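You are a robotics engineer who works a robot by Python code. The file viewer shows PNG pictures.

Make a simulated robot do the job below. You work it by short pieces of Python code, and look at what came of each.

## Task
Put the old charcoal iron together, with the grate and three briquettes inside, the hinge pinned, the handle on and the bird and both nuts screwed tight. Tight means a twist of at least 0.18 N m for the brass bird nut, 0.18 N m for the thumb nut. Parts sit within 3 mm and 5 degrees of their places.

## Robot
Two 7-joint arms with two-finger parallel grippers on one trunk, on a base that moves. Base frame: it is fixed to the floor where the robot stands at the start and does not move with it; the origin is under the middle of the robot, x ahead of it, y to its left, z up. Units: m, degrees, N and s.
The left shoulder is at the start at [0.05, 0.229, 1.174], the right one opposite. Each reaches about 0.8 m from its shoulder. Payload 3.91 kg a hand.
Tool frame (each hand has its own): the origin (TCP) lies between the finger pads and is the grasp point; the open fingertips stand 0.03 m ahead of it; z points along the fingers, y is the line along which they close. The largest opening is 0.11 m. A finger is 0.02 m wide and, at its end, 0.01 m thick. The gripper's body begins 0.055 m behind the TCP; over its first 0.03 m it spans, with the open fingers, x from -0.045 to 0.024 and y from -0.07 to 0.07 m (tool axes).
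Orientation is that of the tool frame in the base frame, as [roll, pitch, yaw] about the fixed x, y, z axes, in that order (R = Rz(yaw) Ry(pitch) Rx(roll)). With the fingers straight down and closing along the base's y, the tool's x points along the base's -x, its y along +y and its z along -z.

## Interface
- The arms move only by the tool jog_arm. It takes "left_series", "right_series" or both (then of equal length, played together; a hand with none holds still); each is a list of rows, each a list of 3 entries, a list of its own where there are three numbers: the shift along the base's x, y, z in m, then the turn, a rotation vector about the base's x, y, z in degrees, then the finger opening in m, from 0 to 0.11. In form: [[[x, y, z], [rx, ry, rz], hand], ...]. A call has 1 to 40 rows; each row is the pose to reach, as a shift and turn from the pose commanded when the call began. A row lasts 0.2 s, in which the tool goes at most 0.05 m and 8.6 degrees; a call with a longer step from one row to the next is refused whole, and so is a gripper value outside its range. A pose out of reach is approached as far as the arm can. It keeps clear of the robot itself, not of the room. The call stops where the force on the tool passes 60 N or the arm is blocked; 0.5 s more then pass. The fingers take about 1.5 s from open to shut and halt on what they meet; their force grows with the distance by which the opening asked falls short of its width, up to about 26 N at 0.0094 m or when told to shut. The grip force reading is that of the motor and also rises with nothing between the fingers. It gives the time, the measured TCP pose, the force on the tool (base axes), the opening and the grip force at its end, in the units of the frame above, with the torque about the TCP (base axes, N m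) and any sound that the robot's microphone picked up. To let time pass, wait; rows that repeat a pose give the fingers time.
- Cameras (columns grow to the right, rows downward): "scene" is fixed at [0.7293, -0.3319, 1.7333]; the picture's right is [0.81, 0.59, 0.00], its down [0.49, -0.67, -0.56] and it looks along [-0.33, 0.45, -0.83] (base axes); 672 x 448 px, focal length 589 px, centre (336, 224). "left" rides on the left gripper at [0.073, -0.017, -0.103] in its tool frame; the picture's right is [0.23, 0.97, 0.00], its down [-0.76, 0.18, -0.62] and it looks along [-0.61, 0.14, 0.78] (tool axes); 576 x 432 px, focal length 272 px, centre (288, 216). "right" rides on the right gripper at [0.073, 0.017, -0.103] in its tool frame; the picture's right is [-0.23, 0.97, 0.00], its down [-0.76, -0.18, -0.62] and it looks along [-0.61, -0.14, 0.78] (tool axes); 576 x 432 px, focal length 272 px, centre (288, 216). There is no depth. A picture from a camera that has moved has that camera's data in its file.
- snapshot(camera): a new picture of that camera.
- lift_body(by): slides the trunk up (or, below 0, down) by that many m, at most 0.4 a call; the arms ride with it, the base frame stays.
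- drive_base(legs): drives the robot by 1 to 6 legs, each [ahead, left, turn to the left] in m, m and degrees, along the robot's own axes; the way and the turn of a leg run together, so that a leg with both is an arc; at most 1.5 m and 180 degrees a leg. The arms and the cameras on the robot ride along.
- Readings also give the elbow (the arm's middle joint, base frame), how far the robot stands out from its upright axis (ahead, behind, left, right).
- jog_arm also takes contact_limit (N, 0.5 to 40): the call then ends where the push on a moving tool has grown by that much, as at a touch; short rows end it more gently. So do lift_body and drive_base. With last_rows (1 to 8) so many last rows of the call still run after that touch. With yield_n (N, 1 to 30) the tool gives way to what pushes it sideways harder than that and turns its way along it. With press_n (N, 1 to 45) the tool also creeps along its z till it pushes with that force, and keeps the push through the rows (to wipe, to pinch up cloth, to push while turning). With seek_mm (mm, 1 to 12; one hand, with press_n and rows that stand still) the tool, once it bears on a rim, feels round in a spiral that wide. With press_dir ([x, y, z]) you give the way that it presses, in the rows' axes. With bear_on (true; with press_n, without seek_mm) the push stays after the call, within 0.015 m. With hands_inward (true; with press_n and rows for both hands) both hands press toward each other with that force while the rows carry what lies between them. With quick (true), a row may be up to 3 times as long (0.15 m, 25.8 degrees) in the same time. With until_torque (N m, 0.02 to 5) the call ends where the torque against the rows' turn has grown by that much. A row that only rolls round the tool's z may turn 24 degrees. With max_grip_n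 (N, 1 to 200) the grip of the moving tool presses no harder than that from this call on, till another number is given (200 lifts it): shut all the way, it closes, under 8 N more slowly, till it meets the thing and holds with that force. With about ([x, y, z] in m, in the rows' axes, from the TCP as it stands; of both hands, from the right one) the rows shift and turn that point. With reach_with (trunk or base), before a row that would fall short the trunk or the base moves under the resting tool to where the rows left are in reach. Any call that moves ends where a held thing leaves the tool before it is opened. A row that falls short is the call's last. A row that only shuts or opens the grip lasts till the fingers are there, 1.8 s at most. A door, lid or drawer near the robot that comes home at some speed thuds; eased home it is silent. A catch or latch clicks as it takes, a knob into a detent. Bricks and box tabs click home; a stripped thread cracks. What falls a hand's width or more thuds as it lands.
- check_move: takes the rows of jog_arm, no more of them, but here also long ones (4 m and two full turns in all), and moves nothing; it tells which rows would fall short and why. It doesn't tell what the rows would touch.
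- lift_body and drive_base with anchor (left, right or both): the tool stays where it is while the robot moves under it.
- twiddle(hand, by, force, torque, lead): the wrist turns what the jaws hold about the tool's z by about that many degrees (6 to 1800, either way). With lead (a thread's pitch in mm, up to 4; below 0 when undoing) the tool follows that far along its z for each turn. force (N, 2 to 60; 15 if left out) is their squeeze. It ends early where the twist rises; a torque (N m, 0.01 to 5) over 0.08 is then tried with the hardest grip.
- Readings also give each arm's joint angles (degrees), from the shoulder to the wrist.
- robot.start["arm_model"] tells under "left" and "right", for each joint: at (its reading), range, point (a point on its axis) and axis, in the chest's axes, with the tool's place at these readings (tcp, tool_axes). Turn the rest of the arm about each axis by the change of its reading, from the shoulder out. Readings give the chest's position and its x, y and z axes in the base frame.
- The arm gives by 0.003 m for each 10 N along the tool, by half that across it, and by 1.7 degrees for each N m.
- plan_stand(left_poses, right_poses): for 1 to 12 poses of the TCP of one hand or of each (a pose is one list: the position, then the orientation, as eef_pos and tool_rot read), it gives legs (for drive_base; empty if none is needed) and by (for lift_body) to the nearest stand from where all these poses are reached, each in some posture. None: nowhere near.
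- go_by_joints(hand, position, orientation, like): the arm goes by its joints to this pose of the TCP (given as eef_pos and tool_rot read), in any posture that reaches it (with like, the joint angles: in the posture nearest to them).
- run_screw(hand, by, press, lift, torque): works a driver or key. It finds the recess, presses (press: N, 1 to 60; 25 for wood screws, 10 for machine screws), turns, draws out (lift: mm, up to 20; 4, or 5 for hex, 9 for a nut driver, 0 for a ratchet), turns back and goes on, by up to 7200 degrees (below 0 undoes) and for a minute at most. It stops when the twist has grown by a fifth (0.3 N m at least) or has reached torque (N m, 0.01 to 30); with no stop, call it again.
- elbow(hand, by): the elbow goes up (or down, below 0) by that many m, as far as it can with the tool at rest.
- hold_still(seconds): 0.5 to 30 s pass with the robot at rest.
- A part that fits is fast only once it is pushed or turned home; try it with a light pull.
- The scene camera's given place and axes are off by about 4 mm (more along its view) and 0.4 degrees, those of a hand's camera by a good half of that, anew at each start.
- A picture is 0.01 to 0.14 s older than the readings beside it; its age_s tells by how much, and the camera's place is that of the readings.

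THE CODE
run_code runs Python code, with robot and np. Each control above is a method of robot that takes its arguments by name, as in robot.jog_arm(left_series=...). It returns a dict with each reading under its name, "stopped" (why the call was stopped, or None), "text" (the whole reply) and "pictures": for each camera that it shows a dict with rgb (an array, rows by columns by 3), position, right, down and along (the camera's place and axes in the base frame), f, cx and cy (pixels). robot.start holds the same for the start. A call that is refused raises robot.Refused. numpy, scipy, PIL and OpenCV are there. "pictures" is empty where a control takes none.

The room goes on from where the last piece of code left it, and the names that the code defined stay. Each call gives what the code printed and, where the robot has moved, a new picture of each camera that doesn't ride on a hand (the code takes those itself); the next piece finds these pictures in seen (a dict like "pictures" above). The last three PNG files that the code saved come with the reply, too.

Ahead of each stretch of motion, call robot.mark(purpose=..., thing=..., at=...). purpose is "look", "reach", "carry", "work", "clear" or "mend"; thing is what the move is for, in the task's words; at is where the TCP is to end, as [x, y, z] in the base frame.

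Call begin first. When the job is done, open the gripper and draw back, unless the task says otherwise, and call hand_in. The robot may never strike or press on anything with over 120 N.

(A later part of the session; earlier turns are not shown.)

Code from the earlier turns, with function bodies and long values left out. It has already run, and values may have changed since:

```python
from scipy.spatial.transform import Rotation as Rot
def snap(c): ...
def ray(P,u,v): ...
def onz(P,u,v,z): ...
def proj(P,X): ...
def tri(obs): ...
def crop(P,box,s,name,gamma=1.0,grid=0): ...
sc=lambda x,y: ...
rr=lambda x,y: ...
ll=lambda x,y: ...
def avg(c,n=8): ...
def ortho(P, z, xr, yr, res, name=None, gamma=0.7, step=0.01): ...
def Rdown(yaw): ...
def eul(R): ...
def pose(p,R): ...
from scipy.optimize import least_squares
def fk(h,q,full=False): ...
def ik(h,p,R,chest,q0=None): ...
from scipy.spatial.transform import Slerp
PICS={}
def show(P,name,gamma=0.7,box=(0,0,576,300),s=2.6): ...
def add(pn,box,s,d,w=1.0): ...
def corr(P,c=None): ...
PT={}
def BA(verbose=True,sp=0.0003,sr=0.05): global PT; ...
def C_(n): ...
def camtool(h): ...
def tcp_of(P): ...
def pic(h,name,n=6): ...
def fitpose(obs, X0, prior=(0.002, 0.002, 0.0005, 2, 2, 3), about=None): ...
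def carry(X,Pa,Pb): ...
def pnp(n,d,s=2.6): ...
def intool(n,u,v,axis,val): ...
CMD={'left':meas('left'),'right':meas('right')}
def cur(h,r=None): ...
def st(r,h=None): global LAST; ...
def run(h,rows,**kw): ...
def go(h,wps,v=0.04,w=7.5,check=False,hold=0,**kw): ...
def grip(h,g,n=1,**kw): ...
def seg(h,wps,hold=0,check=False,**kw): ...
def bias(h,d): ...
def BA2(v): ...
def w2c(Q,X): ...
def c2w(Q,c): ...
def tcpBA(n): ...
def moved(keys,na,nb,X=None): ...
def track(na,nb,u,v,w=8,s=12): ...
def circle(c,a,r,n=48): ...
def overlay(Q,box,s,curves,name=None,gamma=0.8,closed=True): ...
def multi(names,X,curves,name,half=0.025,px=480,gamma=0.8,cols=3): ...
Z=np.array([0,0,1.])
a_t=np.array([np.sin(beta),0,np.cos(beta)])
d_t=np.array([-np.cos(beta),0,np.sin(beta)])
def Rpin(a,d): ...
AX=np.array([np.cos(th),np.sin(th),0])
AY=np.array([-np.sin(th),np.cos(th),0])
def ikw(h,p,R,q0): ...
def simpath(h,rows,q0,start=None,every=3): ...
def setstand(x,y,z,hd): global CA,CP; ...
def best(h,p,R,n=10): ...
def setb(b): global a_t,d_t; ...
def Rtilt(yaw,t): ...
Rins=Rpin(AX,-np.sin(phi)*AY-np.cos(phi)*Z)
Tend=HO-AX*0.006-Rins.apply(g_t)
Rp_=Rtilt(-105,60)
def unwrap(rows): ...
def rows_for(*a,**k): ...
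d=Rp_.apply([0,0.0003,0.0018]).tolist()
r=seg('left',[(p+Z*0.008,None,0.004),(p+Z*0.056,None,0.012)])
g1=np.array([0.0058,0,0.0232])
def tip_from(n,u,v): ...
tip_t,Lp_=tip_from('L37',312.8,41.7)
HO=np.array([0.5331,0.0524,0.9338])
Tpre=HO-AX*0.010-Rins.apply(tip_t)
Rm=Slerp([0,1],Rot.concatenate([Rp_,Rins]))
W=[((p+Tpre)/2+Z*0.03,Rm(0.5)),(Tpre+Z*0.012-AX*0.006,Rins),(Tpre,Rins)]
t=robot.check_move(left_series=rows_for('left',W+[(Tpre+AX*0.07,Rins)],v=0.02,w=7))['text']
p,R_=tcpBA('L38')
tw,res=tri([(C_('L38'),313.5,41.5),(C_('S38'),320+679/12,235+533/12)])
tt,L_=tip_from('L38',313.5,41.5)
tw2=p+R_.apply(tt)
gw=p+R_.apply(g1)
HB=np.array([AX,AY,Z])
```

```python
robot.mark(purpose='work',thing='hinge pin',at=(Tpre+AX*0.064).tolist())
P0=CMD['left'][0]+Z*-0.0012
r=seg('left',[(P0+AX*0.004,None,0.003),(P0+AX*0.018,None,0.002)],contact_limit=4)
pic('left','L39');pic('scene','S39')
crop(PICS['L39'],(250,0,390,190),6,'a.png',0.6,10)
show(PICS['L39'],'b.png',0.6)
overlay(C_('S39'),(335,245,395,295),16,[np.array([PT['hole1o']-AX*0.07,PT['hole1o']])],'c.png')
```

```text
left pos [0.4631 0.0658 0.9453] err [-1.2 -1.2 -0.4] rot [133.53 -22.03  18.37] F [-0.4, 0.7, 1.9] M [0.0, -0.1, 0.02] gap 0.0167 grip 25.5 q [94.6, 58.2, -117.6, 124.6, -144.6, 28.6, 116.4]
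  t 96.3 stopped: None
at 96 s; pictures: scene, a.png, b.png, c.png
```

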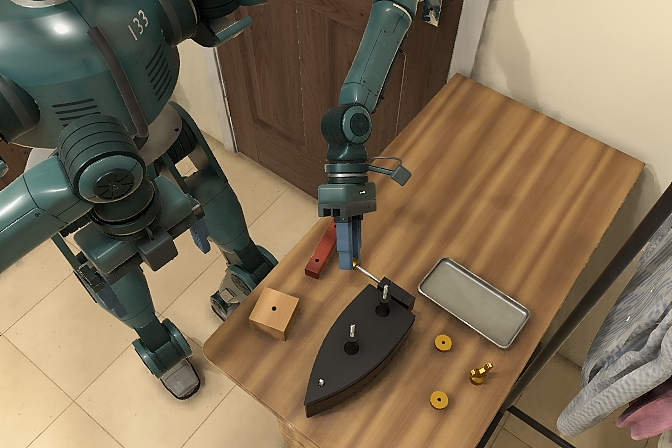

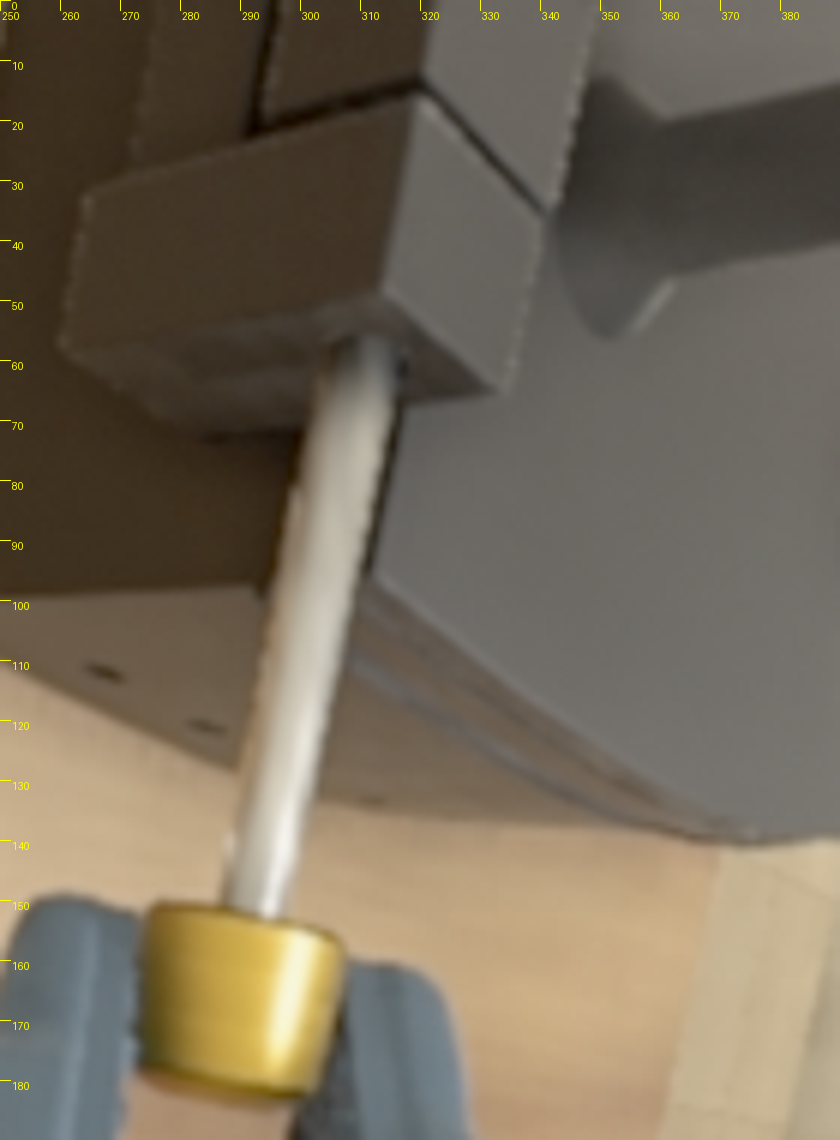

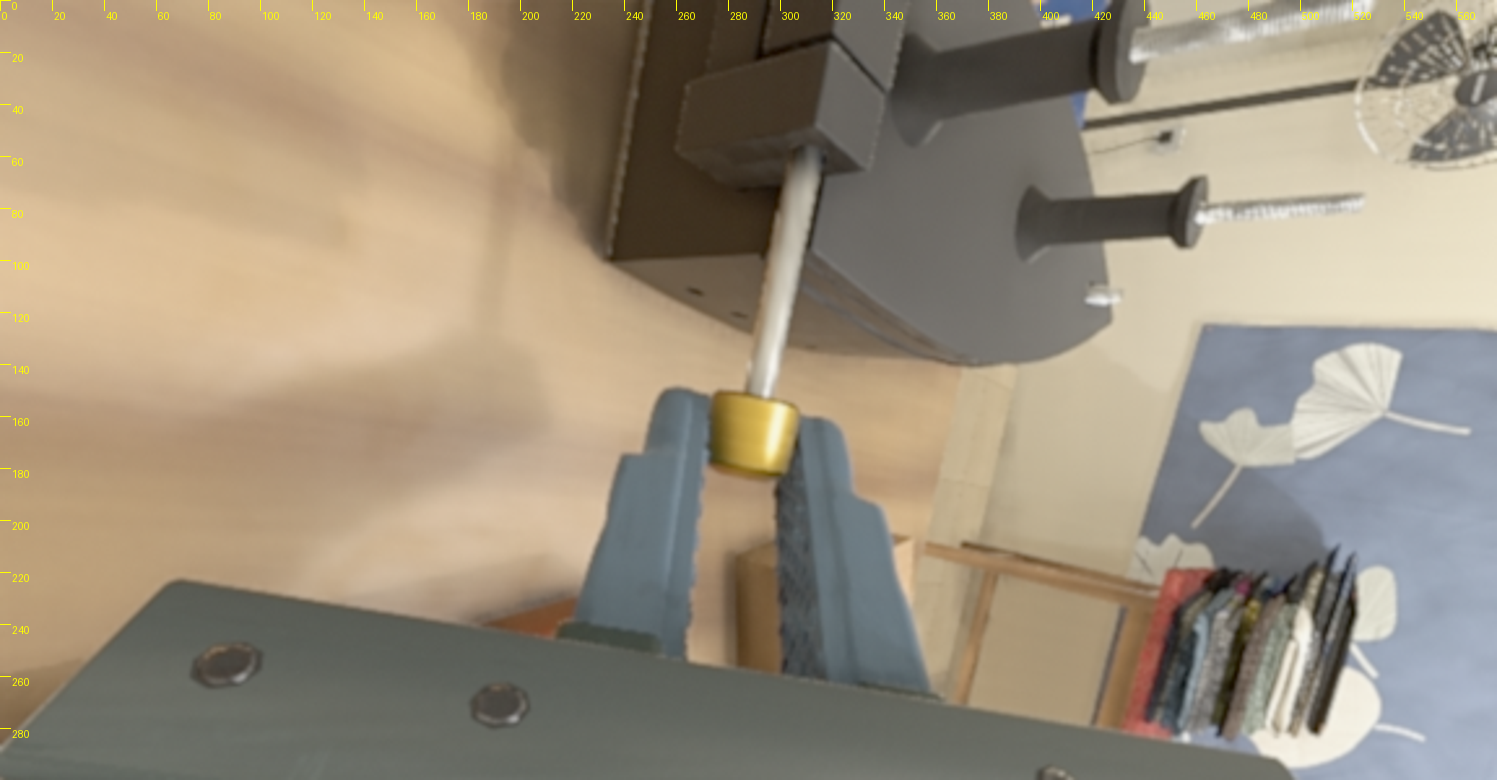

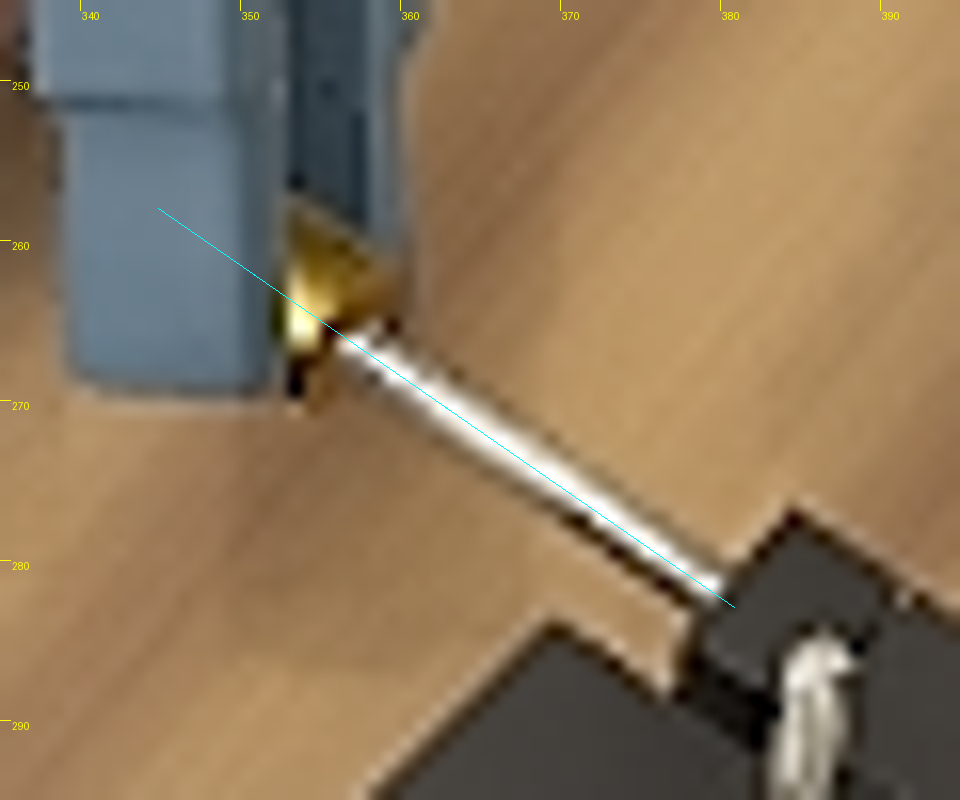

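```python
add('L39',(250,0),6,{'l1bo':(381,289),'l1fo':(508,394),'l1bi':(422,90)})
add('L39',(0,0),2.6,{'C1':(1198,213),'S1':(1364,203),'stud':(1120,297),'C2':(1132,44)})
P1=CMD['left'][0]+[0,0.0003,0.0005]
r=seg('left',[(P1+AX*0.003,None,0.003),(P1+AX*0.012,None,0.002),(P1+AX*0.040,None,0.003),(P1+AX*0.051,None,0.0012)],contact_limit=8)
pic('left','L40');pic('scene','S40')
crop(PICS['L40'],(210,60,390,230),6,'a.png',0.6,10)
show(PICS['L40'],'b.png',0.6)
overlay(C_('S40'),(345,250,425,325),14,[np.array([PT['hole1o']-AX*0.07,PT['hole1o']])],'c.png')
print((CMD['left'][0]-P1)@AX)
```

```text
left pos [0.5122 0.0657 0.9462] err [-3.1  1.   0. ] rot [133.76 -21.63  18.07] F [-6.6, 1.4, 2.1] M [0.0, 0.11, -0.13] gap 0.0167 grip 25.3 q [99.5, 52.6, -122.0, 113.8, -133.5, 20.9, 109.2]
  t 102.1 stopped: None
0.05099999999999998
at 102 s; pictures: scene, a.png, b.png, c.png
```

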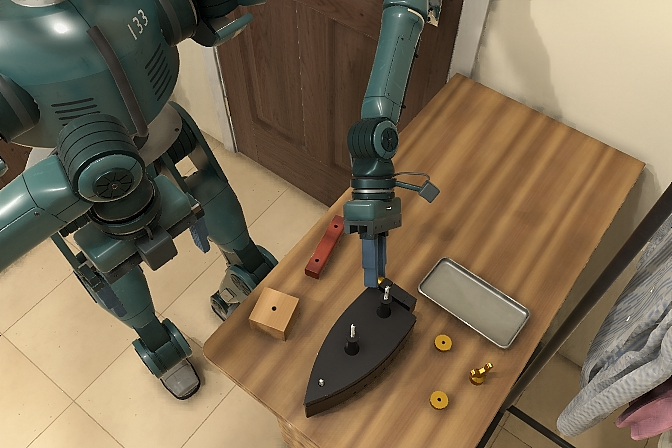

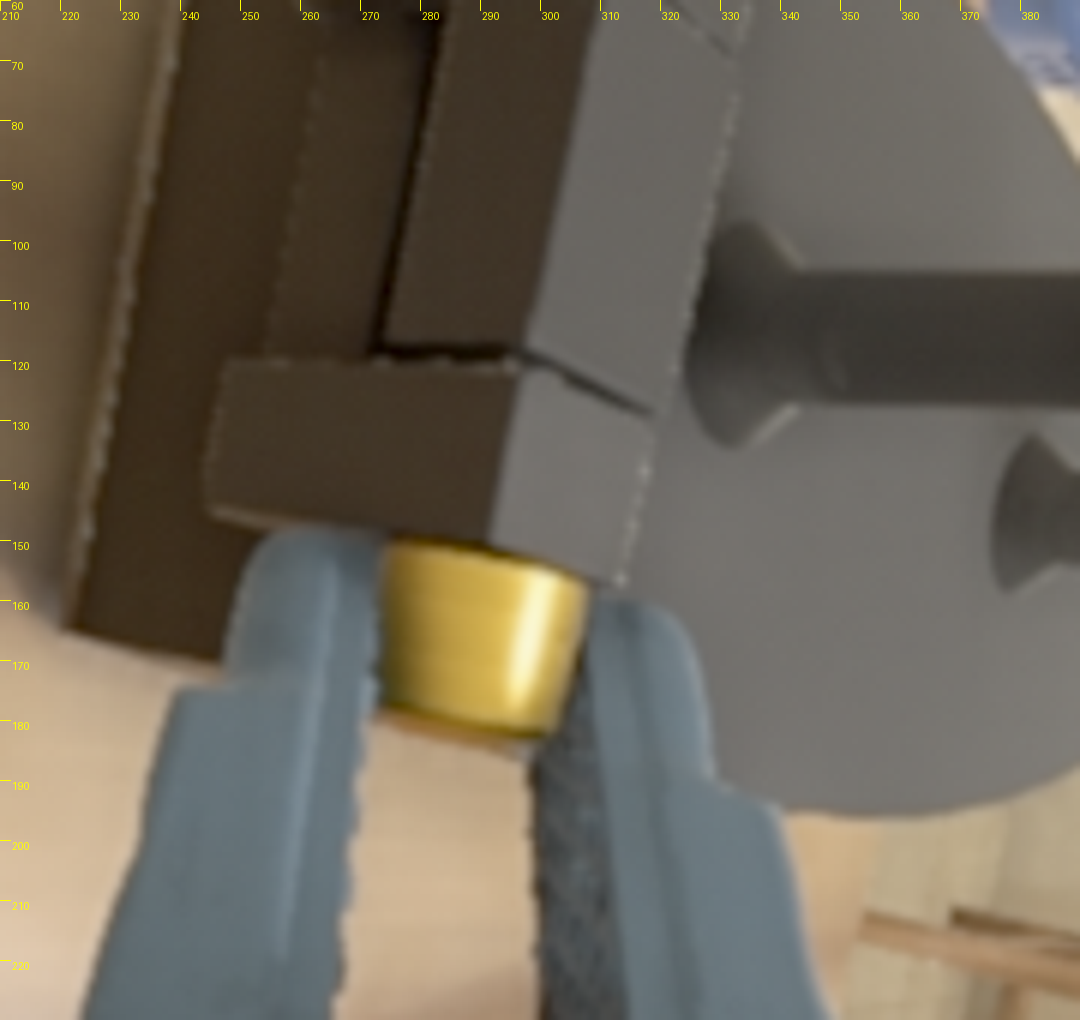

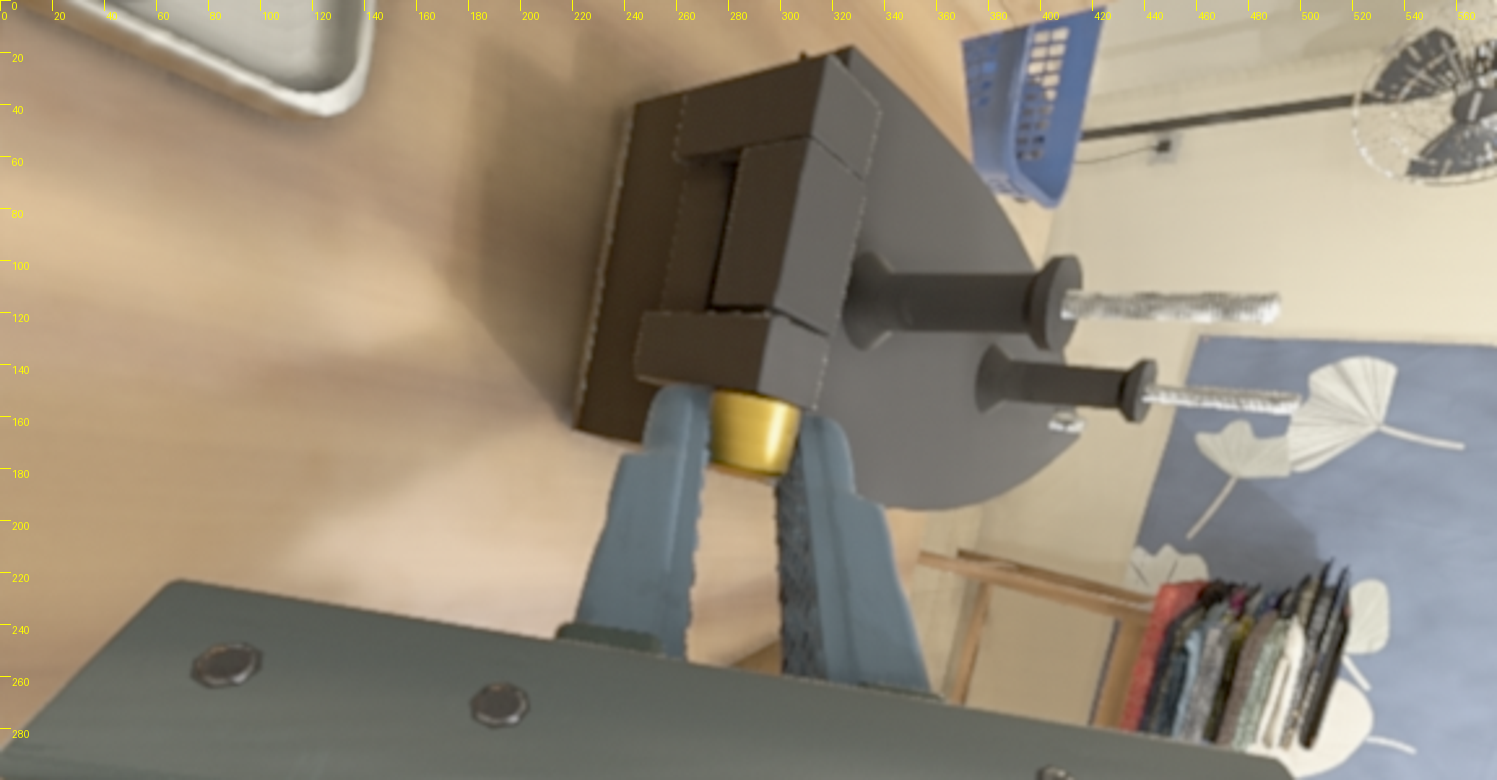

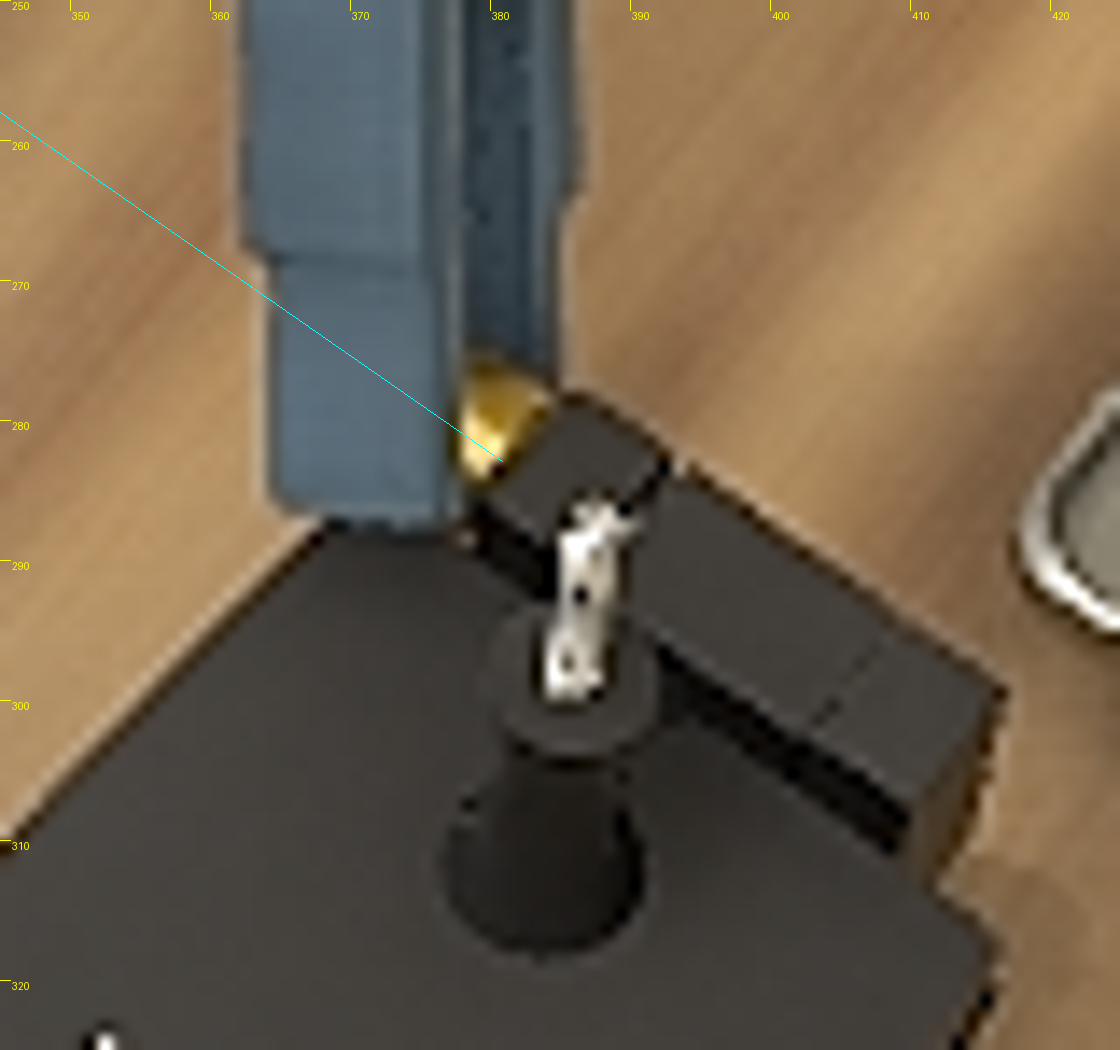

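```python
robot.mark(purpose='clear',thing='hinge pin',at=(CMD['left'][0]-Rins.apply([0,0,0.03])).tolist())
d=(-AX*0.0008).tolist()
r=run('left',[[d,[0,0,0],0.026],[d,[0,0,0],0.026]])
assert r['left_finger_gap']>0.022
pic('left','L41')
HC=(PT['hh1']+PT['hh2'])/2;hv=PT['hh2']-PT['hh1'];hy=np.degrees(np.arctan2(hv[1],hv[0]));print(HC,hy,np.linalg.norm(hv))
robot.mark(purpose='reach',thing='handle',at=[HC[0],HC[1],0.896])
p=CMD['left'][0]
Rm=Slerp([0,1],Rot.concatenate([Rins,Rdown(hy)]))
W=[(p-Rins.apply([0,0,0.03]),Rins,0.028),([0.45,0.088,0.975],Rm(0.5),0.04),([HC[0],HC[1],0.945],Rdown(hy),0.044)]
go('left',W,v=0.02,check=True)
go('left',W,v=0.02)
show(pic('left','L42'),'a.png',0.7)
crop(pic('scene','S42'),(290,265,430,425),8,'b.png',0.6,10)
```

```text
left pos [0.5133 0.064  0.9463] err [-1.1 -0.8  0.1] rot [133.99 -21.71  18.36] F [-5.8, 0.6, -0.4] M [-0.01, 0.11, 0.01] gap 0.0256 grip 0.1 q [99.1, 52.4, -121.5, 113.8, -133.6, 21.7, 109.4]
  t 103.3 stopped: None
[0.4044 0.0864 0.8824] 101.11746748806868 0.074833206808762
16 every row is in reach
left pos [0.4047 0.0868 0.9443] err [ 0.3  0.3 -0.7] rot [-179.78   -0.04  -78.89] F [0.4, 0.2, -0.9] M [0.02, 0.01, 0.0] gap 0.0445 grip 0.0 q [113.3, 35.1, -125.3, 115.7, -81.0, 63.1, 2.5]
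  t 106.9 stopped: None
at 107 s; pictures: scene, a.png, b.png
```

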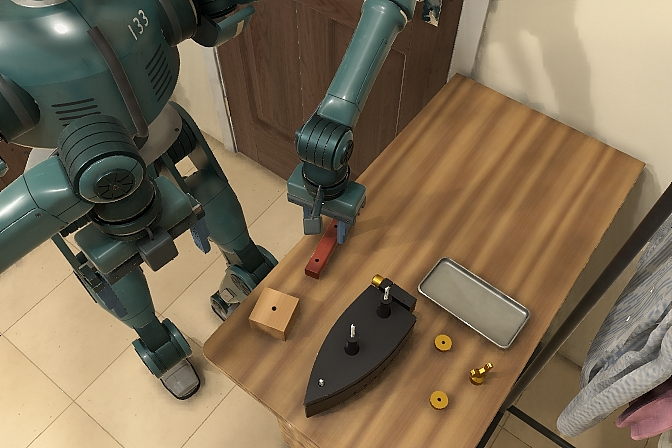

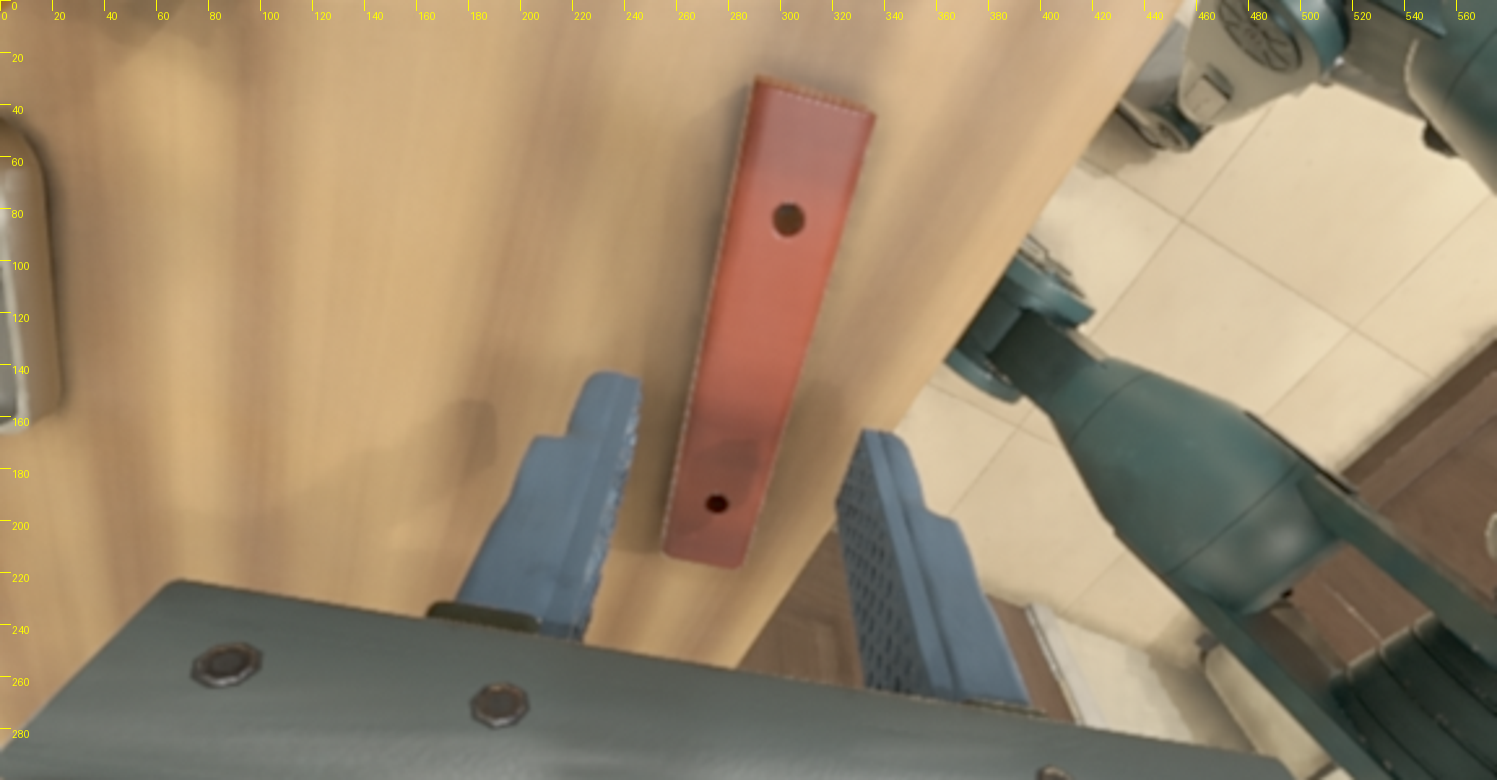

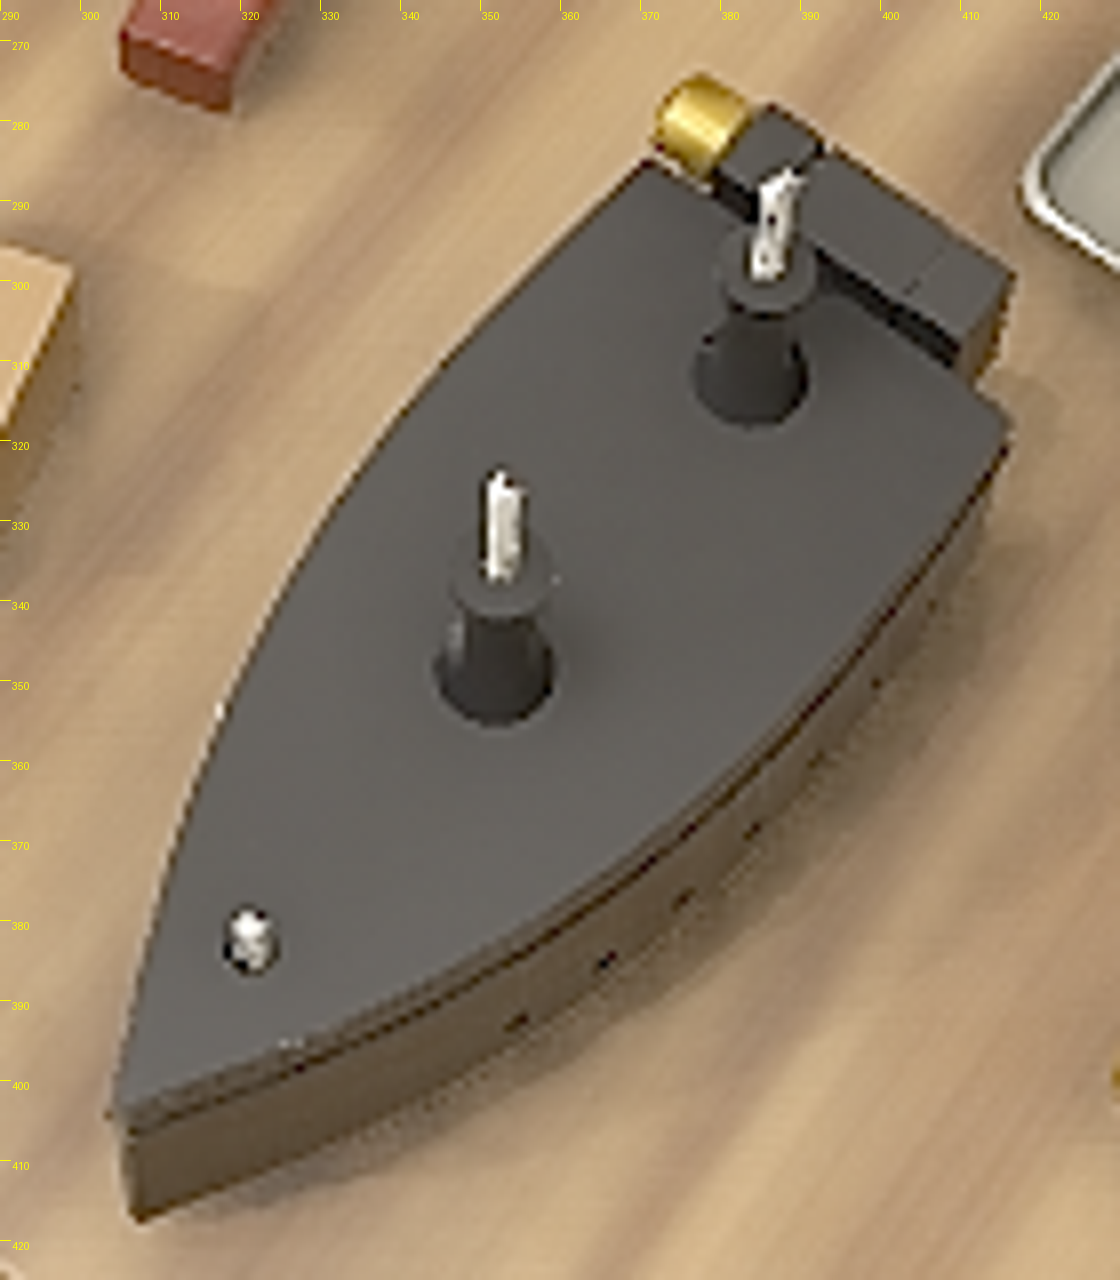

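```python
def iron_move(na,nb,pts,c=np.array([0.553,-0.125,0])):
    Q=C_('S0');obs=[]
    for X in pts:
        u,v=proj(Q,X);u2,v2,m=track(na,nb,u,v,5,5)
        if m>0.8: obs.append((X,u2,v2))
    def T(x,X): return c+Rot.from_euler('z',x[2]).apply(X-c)+[x[0],x[1],0]
    s=least_squares(lambda x:np.ravel([proj(Q,T(x,X))-[u,v] for X,u,v in obs]),np.zeros(3),x_scale=0.001,loss='soft_l1',f_scale=0.3)
    print('move',(s.x[:2]*1000).round(2),np.degrees(s.x[2]).round(2),s.fun.round(1));return lambda X:T(s.x,np.array(X))
base_=lambda k:np.r_[PT[k][:2],0.935]
IP=[PT['stud'],PT['nose'],PT['c1'],PT['c2'],PT['l2bo'],PT['S1'],PT['S2'],PT['C1'],PT['C2'],base_('C1')-[0,0.006,0],base_('C2')-[0,0.006,0],np.r_[PT['nose'][:2],0.862]]
TM=iron_move('S35','S42',IP)
for k in ('S1','S2','C1','C2','stud'): print(k,TM(PT[k]))
add('L42',(0,0),2.6,{'hh1':(788.5,219.5),'hh2':(717,503.5)})
Q=corr(PICS['L42']);p,R_=PICS['L42']['tp'],PICS['L42']['tR']
for x,y in [(788.5,219.5),(717,503.5),(757,79),(876,117),(662,554),(742,570)]: print(R_.inv().apply(onz(Q,x/2.6,y/2.6,0.882)-p))
crop(PICS['L41'],(230,110,350,200),11,'a.png',0.6,10)
```

```text
move [ 0.06 -0.16] -0.91 [-0.   0.1 -0.1 -0.1 -2.4  2.6  0.  -0.   0.   0.3  0.2  0.2  0.1 -0.2  0.2  0.3  0.1 -0.1 -0.  -0.5 -0.2 -0.6 -0.1 -0. ]
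S1 [ 0.5575 -0.0591  1.0098]
S2 [0.5631 0.0154 1.0085]
C1 [ 0.5574 -0.0591  0.9764]
C2 [0.5625 0.0158 0.9757]
stud [ 0.553  -0.1255  0.9419]
[0.0372 0.0009 0.0623]
[-0.0379  0.0009  0.0623]
[ 0.0599 -0.0116  0.0624]
[0.0593 0.0128 0.0623]
[-0.0591 -0.0112  0.0623]
[-0.0595  0.0131  0.0622]
at 107 s; pictures: a.png
```

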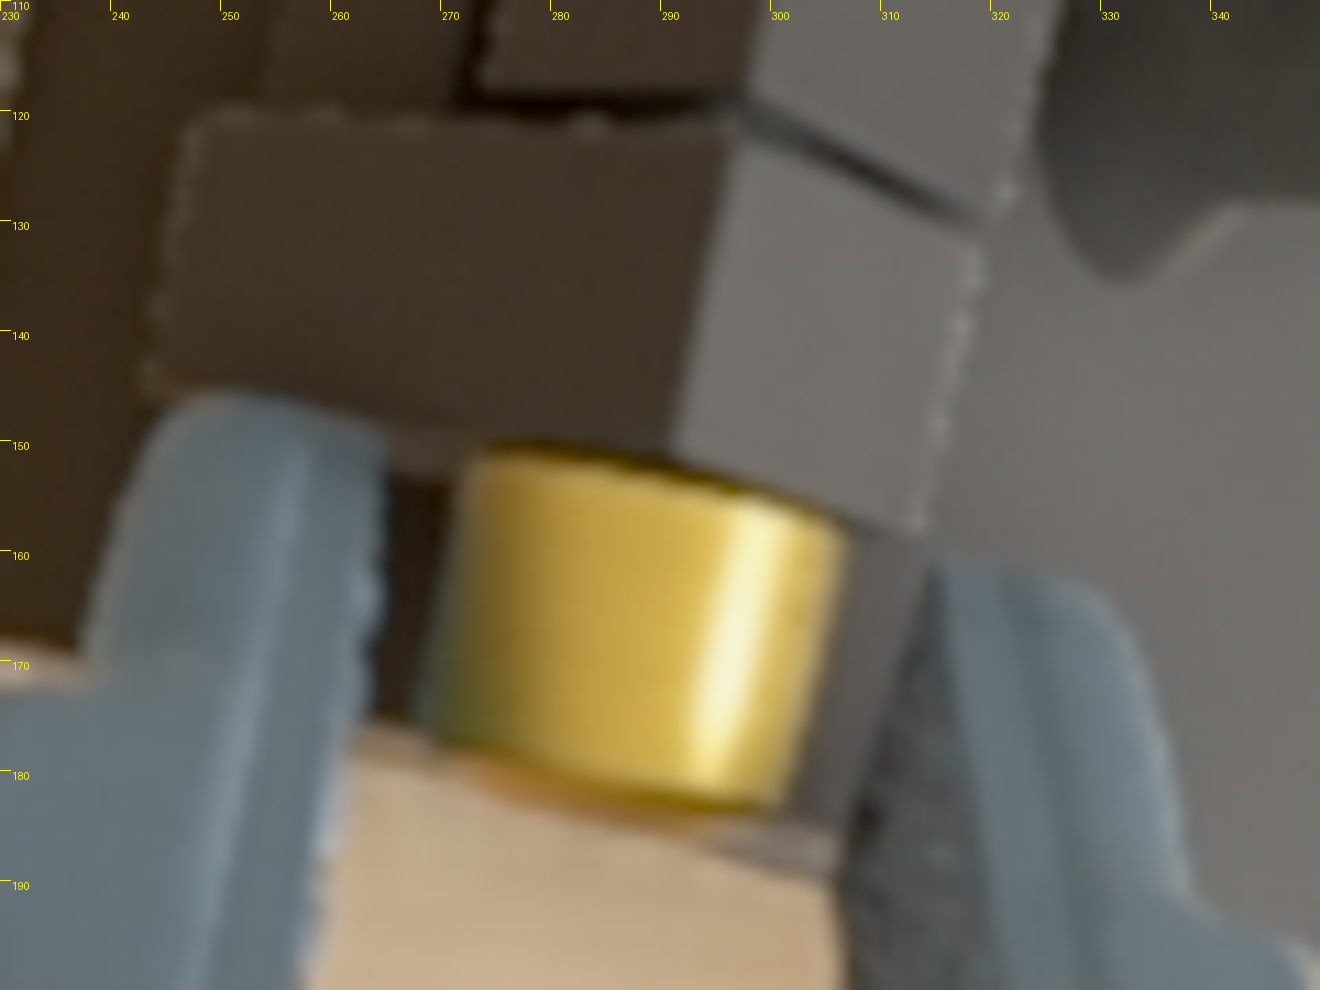

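```python
p=CMD['left'][0]+[-0.0007,0,0]
go('left',[([p[0],p[1],0.896],None,0.038)],v=0.02)
pic('left','L43')
r=grip('left',0.0,2)
show(pic('left','L44'),'a.png')
assert r['left_gripper_force']>20 and 0.021<r['left_finger_gap']<0.027
robot.mark(purpose='carry',thing='handle',at=[0.5601,-0.0218,1.012])
W=[([p[0],p[1],0.93],None),([0.45,0.055,1.065],Rdown(96)),([0.55,-0.015,1.072],Rdown(86.5)),([0.5601,-0.0218,1.066],Rdown(85.95)),([0.5601,-0.0218,1.054],None)]
go('left',W,v=0.028)
show(pic('left','L45'),'b.png',0.6)
crop(pic('scene','S45'),(290,225,450,425),6,'c.png',0.6,10)
```

```text
left pos [0.402  0.0851 0.8958] err [-1.7 -1.3 -0.2] rot [-180.      0.07  -78.82] F [0.0, 0.1, 0.8] M [0.01, -0.01, 0.02] gap 0.0377 grip 0.1 q [107.3, 32.9, -127.7, 113.9, -87.3, 58.8, 5.4]
  t 108.0 stopped: None
left pos [0.4019 0.0854 0.8956] err [-1.8 -1.1 -0.4] rot [180.     0.08 -78.82] F [-0.3, -0.1, 0.7] M [0.03, 0.01, 0.0] gap 0.025 grip 25.8 q [107.3, 32.9, -127.7, 113.9, -87.3, 58.8, 5.4]
  t 109.0 stopped: None
  > left_mean force: [0.2, 0.1, 0.03]
  > right_mean force: [0.01, -0.13, -0.21]
left pos [ 0.5603 -0.0238  1.0537] err [ 0.2 -2.  -0.3] rot [-179.95    0.12  -93.97] F [-0.7, -1.2, -0.7] M [-0.01, 0.02, 0.03] gap 0.025 grip 26.0 q [108.1, 9.2, -110.2, 59.7, -66.1, 84.9, -38.9]
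  t 112.0 stopped: None
at 112 s; pictures: scene, a.png, b.png, c.png
```

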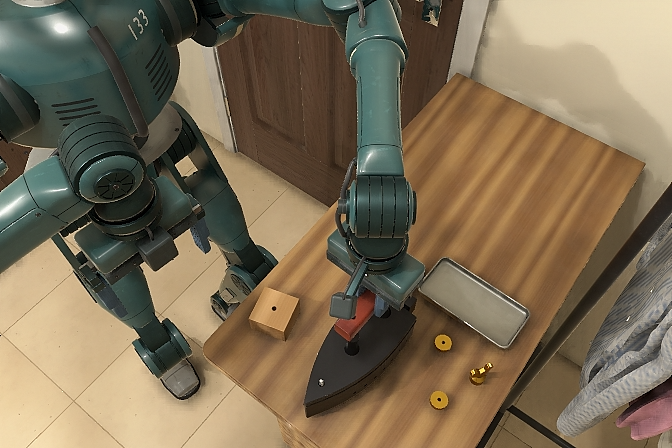

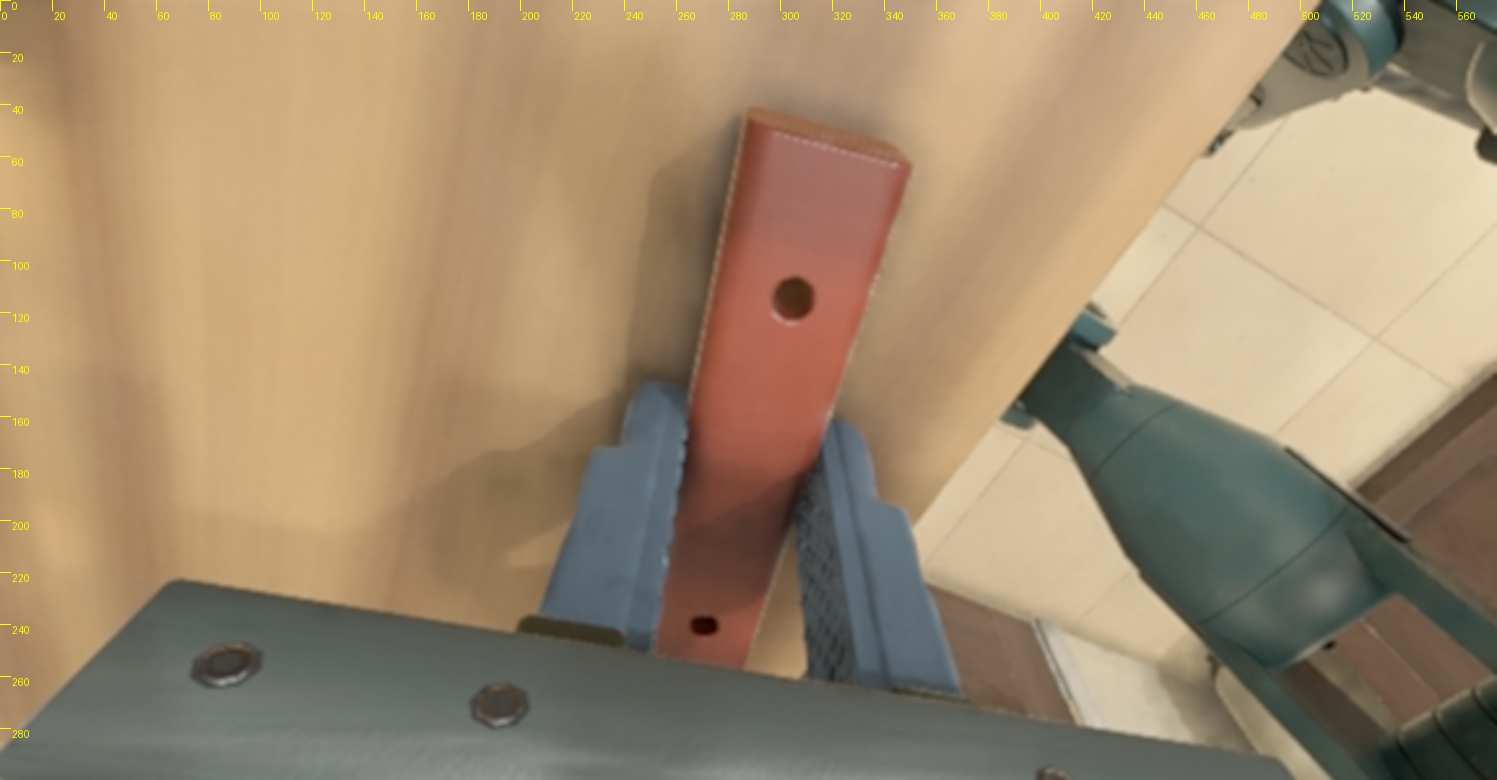

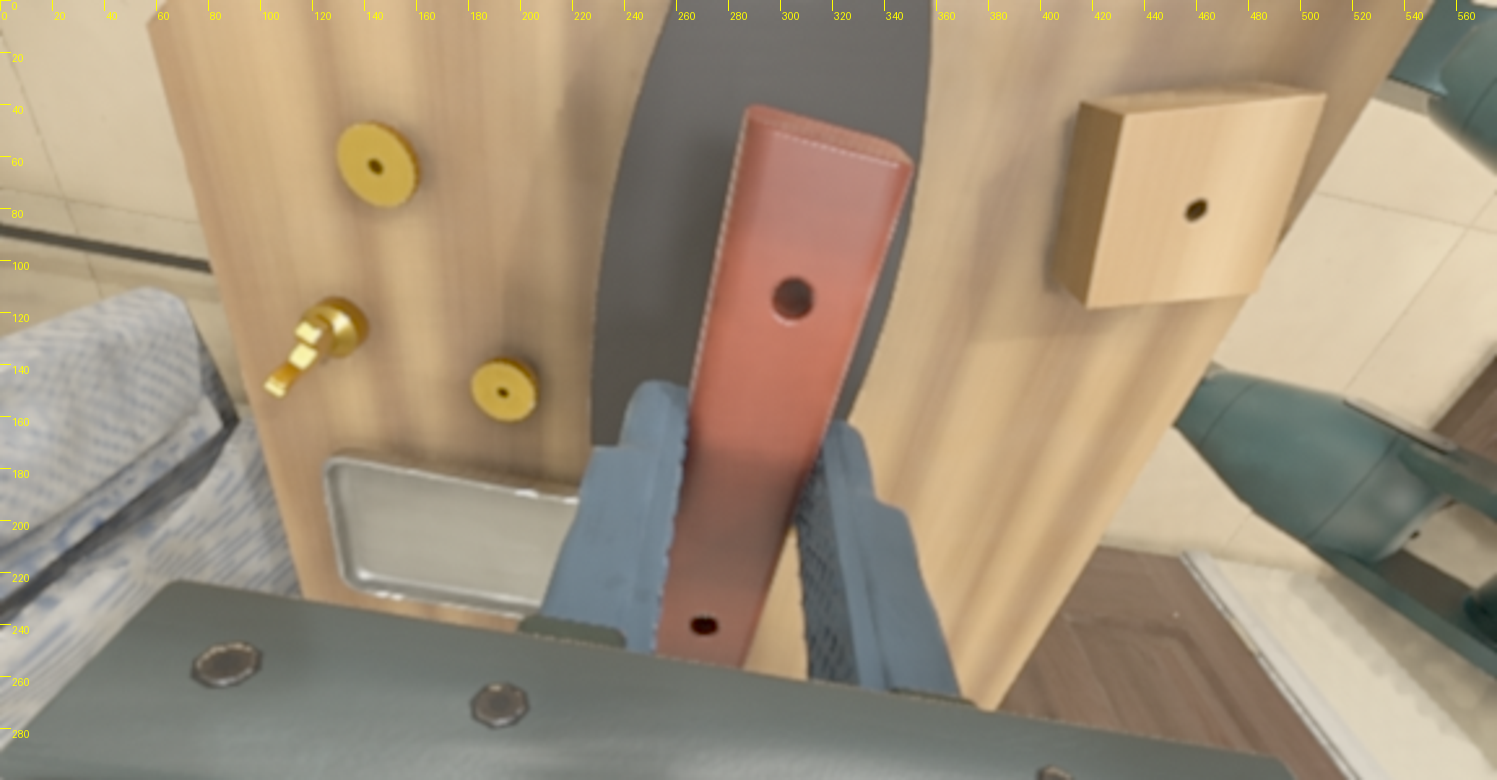

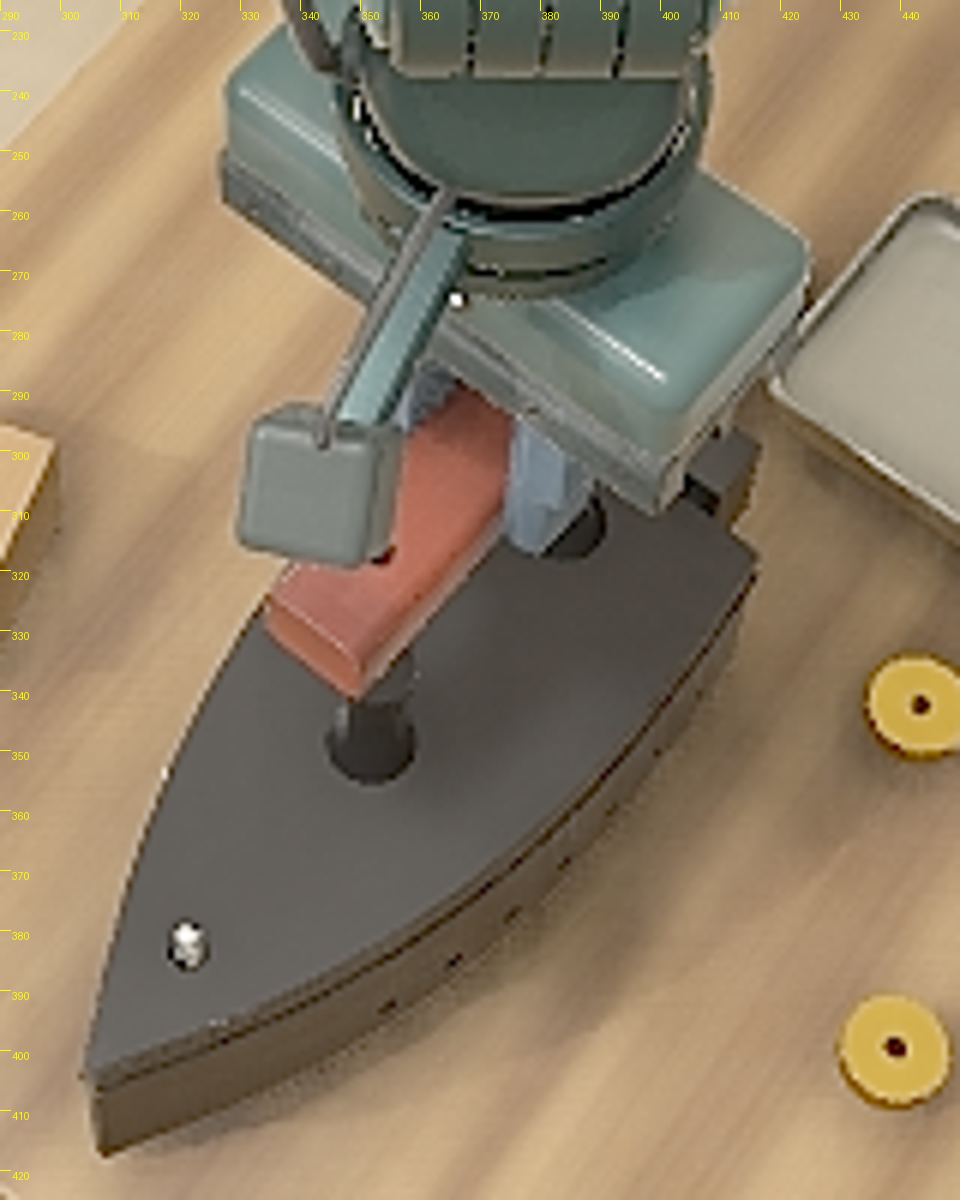

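```python
for k in ('blkA','blkB','blkC'):
    u,v=proj(C_('S0'),PT[k]);print(k,np.round(np.array(track('S34','S42',u,v,5,3))-[u,v,0],2))
add('L45',(0,0),2.6,{'n2':(375,166),'n1':(503,392.5)},2)
add('L45',(0,0),2.6,{'blkB':(1126,114),'blkA':(1327,94),'blkC':(1087,309)},0.7)
BA2(['hh1','hh2'])
p,R_=tcpBA('L45');print(p,CMD['left'][0],np.round(eul(R_),2))
for zt in (0.0133,0.0143):
    h1=intool('L45',793/2.6,300/2.6,2,zt);h2=intool('L45',704.5/2.6,626/2.6,2,zt);print(h1,h2,np.linalg.norm(h1-h2))
    for h_,k in ((h1,'1'),(h2,'2')):
        w=p+R_.apply(h_+[0,0,0.022]);print(w,((TM((PT['S'+k]+PT['C'+k])/2)-w)*1000).round(1))
```

```text
blkA [-0.25  0.12  0.99]
blkB [-0.38  0.12  0.98]
blkC [-0.12 -0.12  0.86]
rms 0.31452980934704095 fg [-0.0004  0.0006 -0.0006] fres [ 0.4  0.   0.9  0.1 -0.3  0.7 -0.3  0.2 -0.3 -0.7 -0.2 -0.2  0.  -0.2 -0.1  0.  -0.3  0.2  0.5  0.4 -1.  -0.1 -0.2  0.1]
left [0.49 0.85 1.62] [-0.01  0.22 -0.15] sd [0.18 0.38 0.43] [0.05 0.05 0.05]
right [0.81 2.17 2.1 ] [-0.19  0.04  0.16] sd [1.12 1.33 1.32] [0.17 0.14 0.13]
scene [-1.25 -3.11  2.16] [-0.38 -0.08 -0.13] sd [1.73 1.89 1.38] [0.11 0.11 0.07]
  out ('L2', 'l1bi') [-0.3 -1.1]
  out ('L2', 'l2fi') [-0.9 -0.8]
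  out ('L1', 'ci3') [-1.2 -0. ]
  out ('S0', 'l2fi') [ 0.1 -1. ]
  out ('R0', 'b1') [-1.   0.4]
  out ('L6', 'ci1') [-1.2  0.1]
  out ('L9', 'l2fi') [-0.5  1.7]
  out ('L10', 'ci2') [ 0.2 -1.1]
  out ('L9', 'q1') [-0.3  1. ]
  out ('L12', 'blkC') [-1.  -0.1]
  out ('L16', 'pin') [-0.2 -1.1]
  out ('L1', 'hole1o') [ 1.6 -0.6]
hh1 [0.4115 0.0497 0.8821]
hh2 [0.397  0.1231 0.8824]
[ 0.5603 -0.0234  1.0531] [ 0.5601 -0.0218  1.054 ] [-179.96    0.12  -94.  ]
[ 0.0361 -0.0003  0.0133] [-0.0382 -0.0002  0.0133] 0.07427210021917131
[ 0.5581 -0.0593  1.0177] [ -0.6   0.1 -25. ]
[0.5631 0.0148 1.0179] [ -0.2   0.9 -26.1]
[ 0.0358 -0.0002  0.0143] [-0.0391 -0.      0.0143] 0.07491648476357028
[ 0.558  -0.059   1.0167] [ -0.5  -0.2 -24. ]
[0.5631 0.0157 1.0169] [ -0.2  -0.  -25.1]
at 112 s; pictures: none, as the robot has not moved
```

```python
x,y=0.5596,-0.0217
bias('left',[0,0,-0.0007])
r=seg('left',[([x,y,1.048],None,0.003),([x,y,1.040],None,0.0015),([x,y,1.017],None,0.005),([x,y,1.008],None,0.0015)],contact_limit=5)
show(pic('left','L46'),'a.png',0.6)
crop(pic('scene','S46'),(290,225,450,425),6,'b.png',0.6,10)
```

```text
left pos [ 0.5596 -0.0223  1.011 ] err [-0.  -0.6  3. ] rot [179.93  -0.03 -93.98] F [0.0, 0.5, 4.5] M [0.14, -0.03, 0.02] gap 0.025 grip 26.2 q [104.4, 10.0, -111.4, 61.7, -68.3, 80.8, -37.9]
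  t 116.0 stopped: None
at 116 s; pictures: scene, a.png, b.png
```

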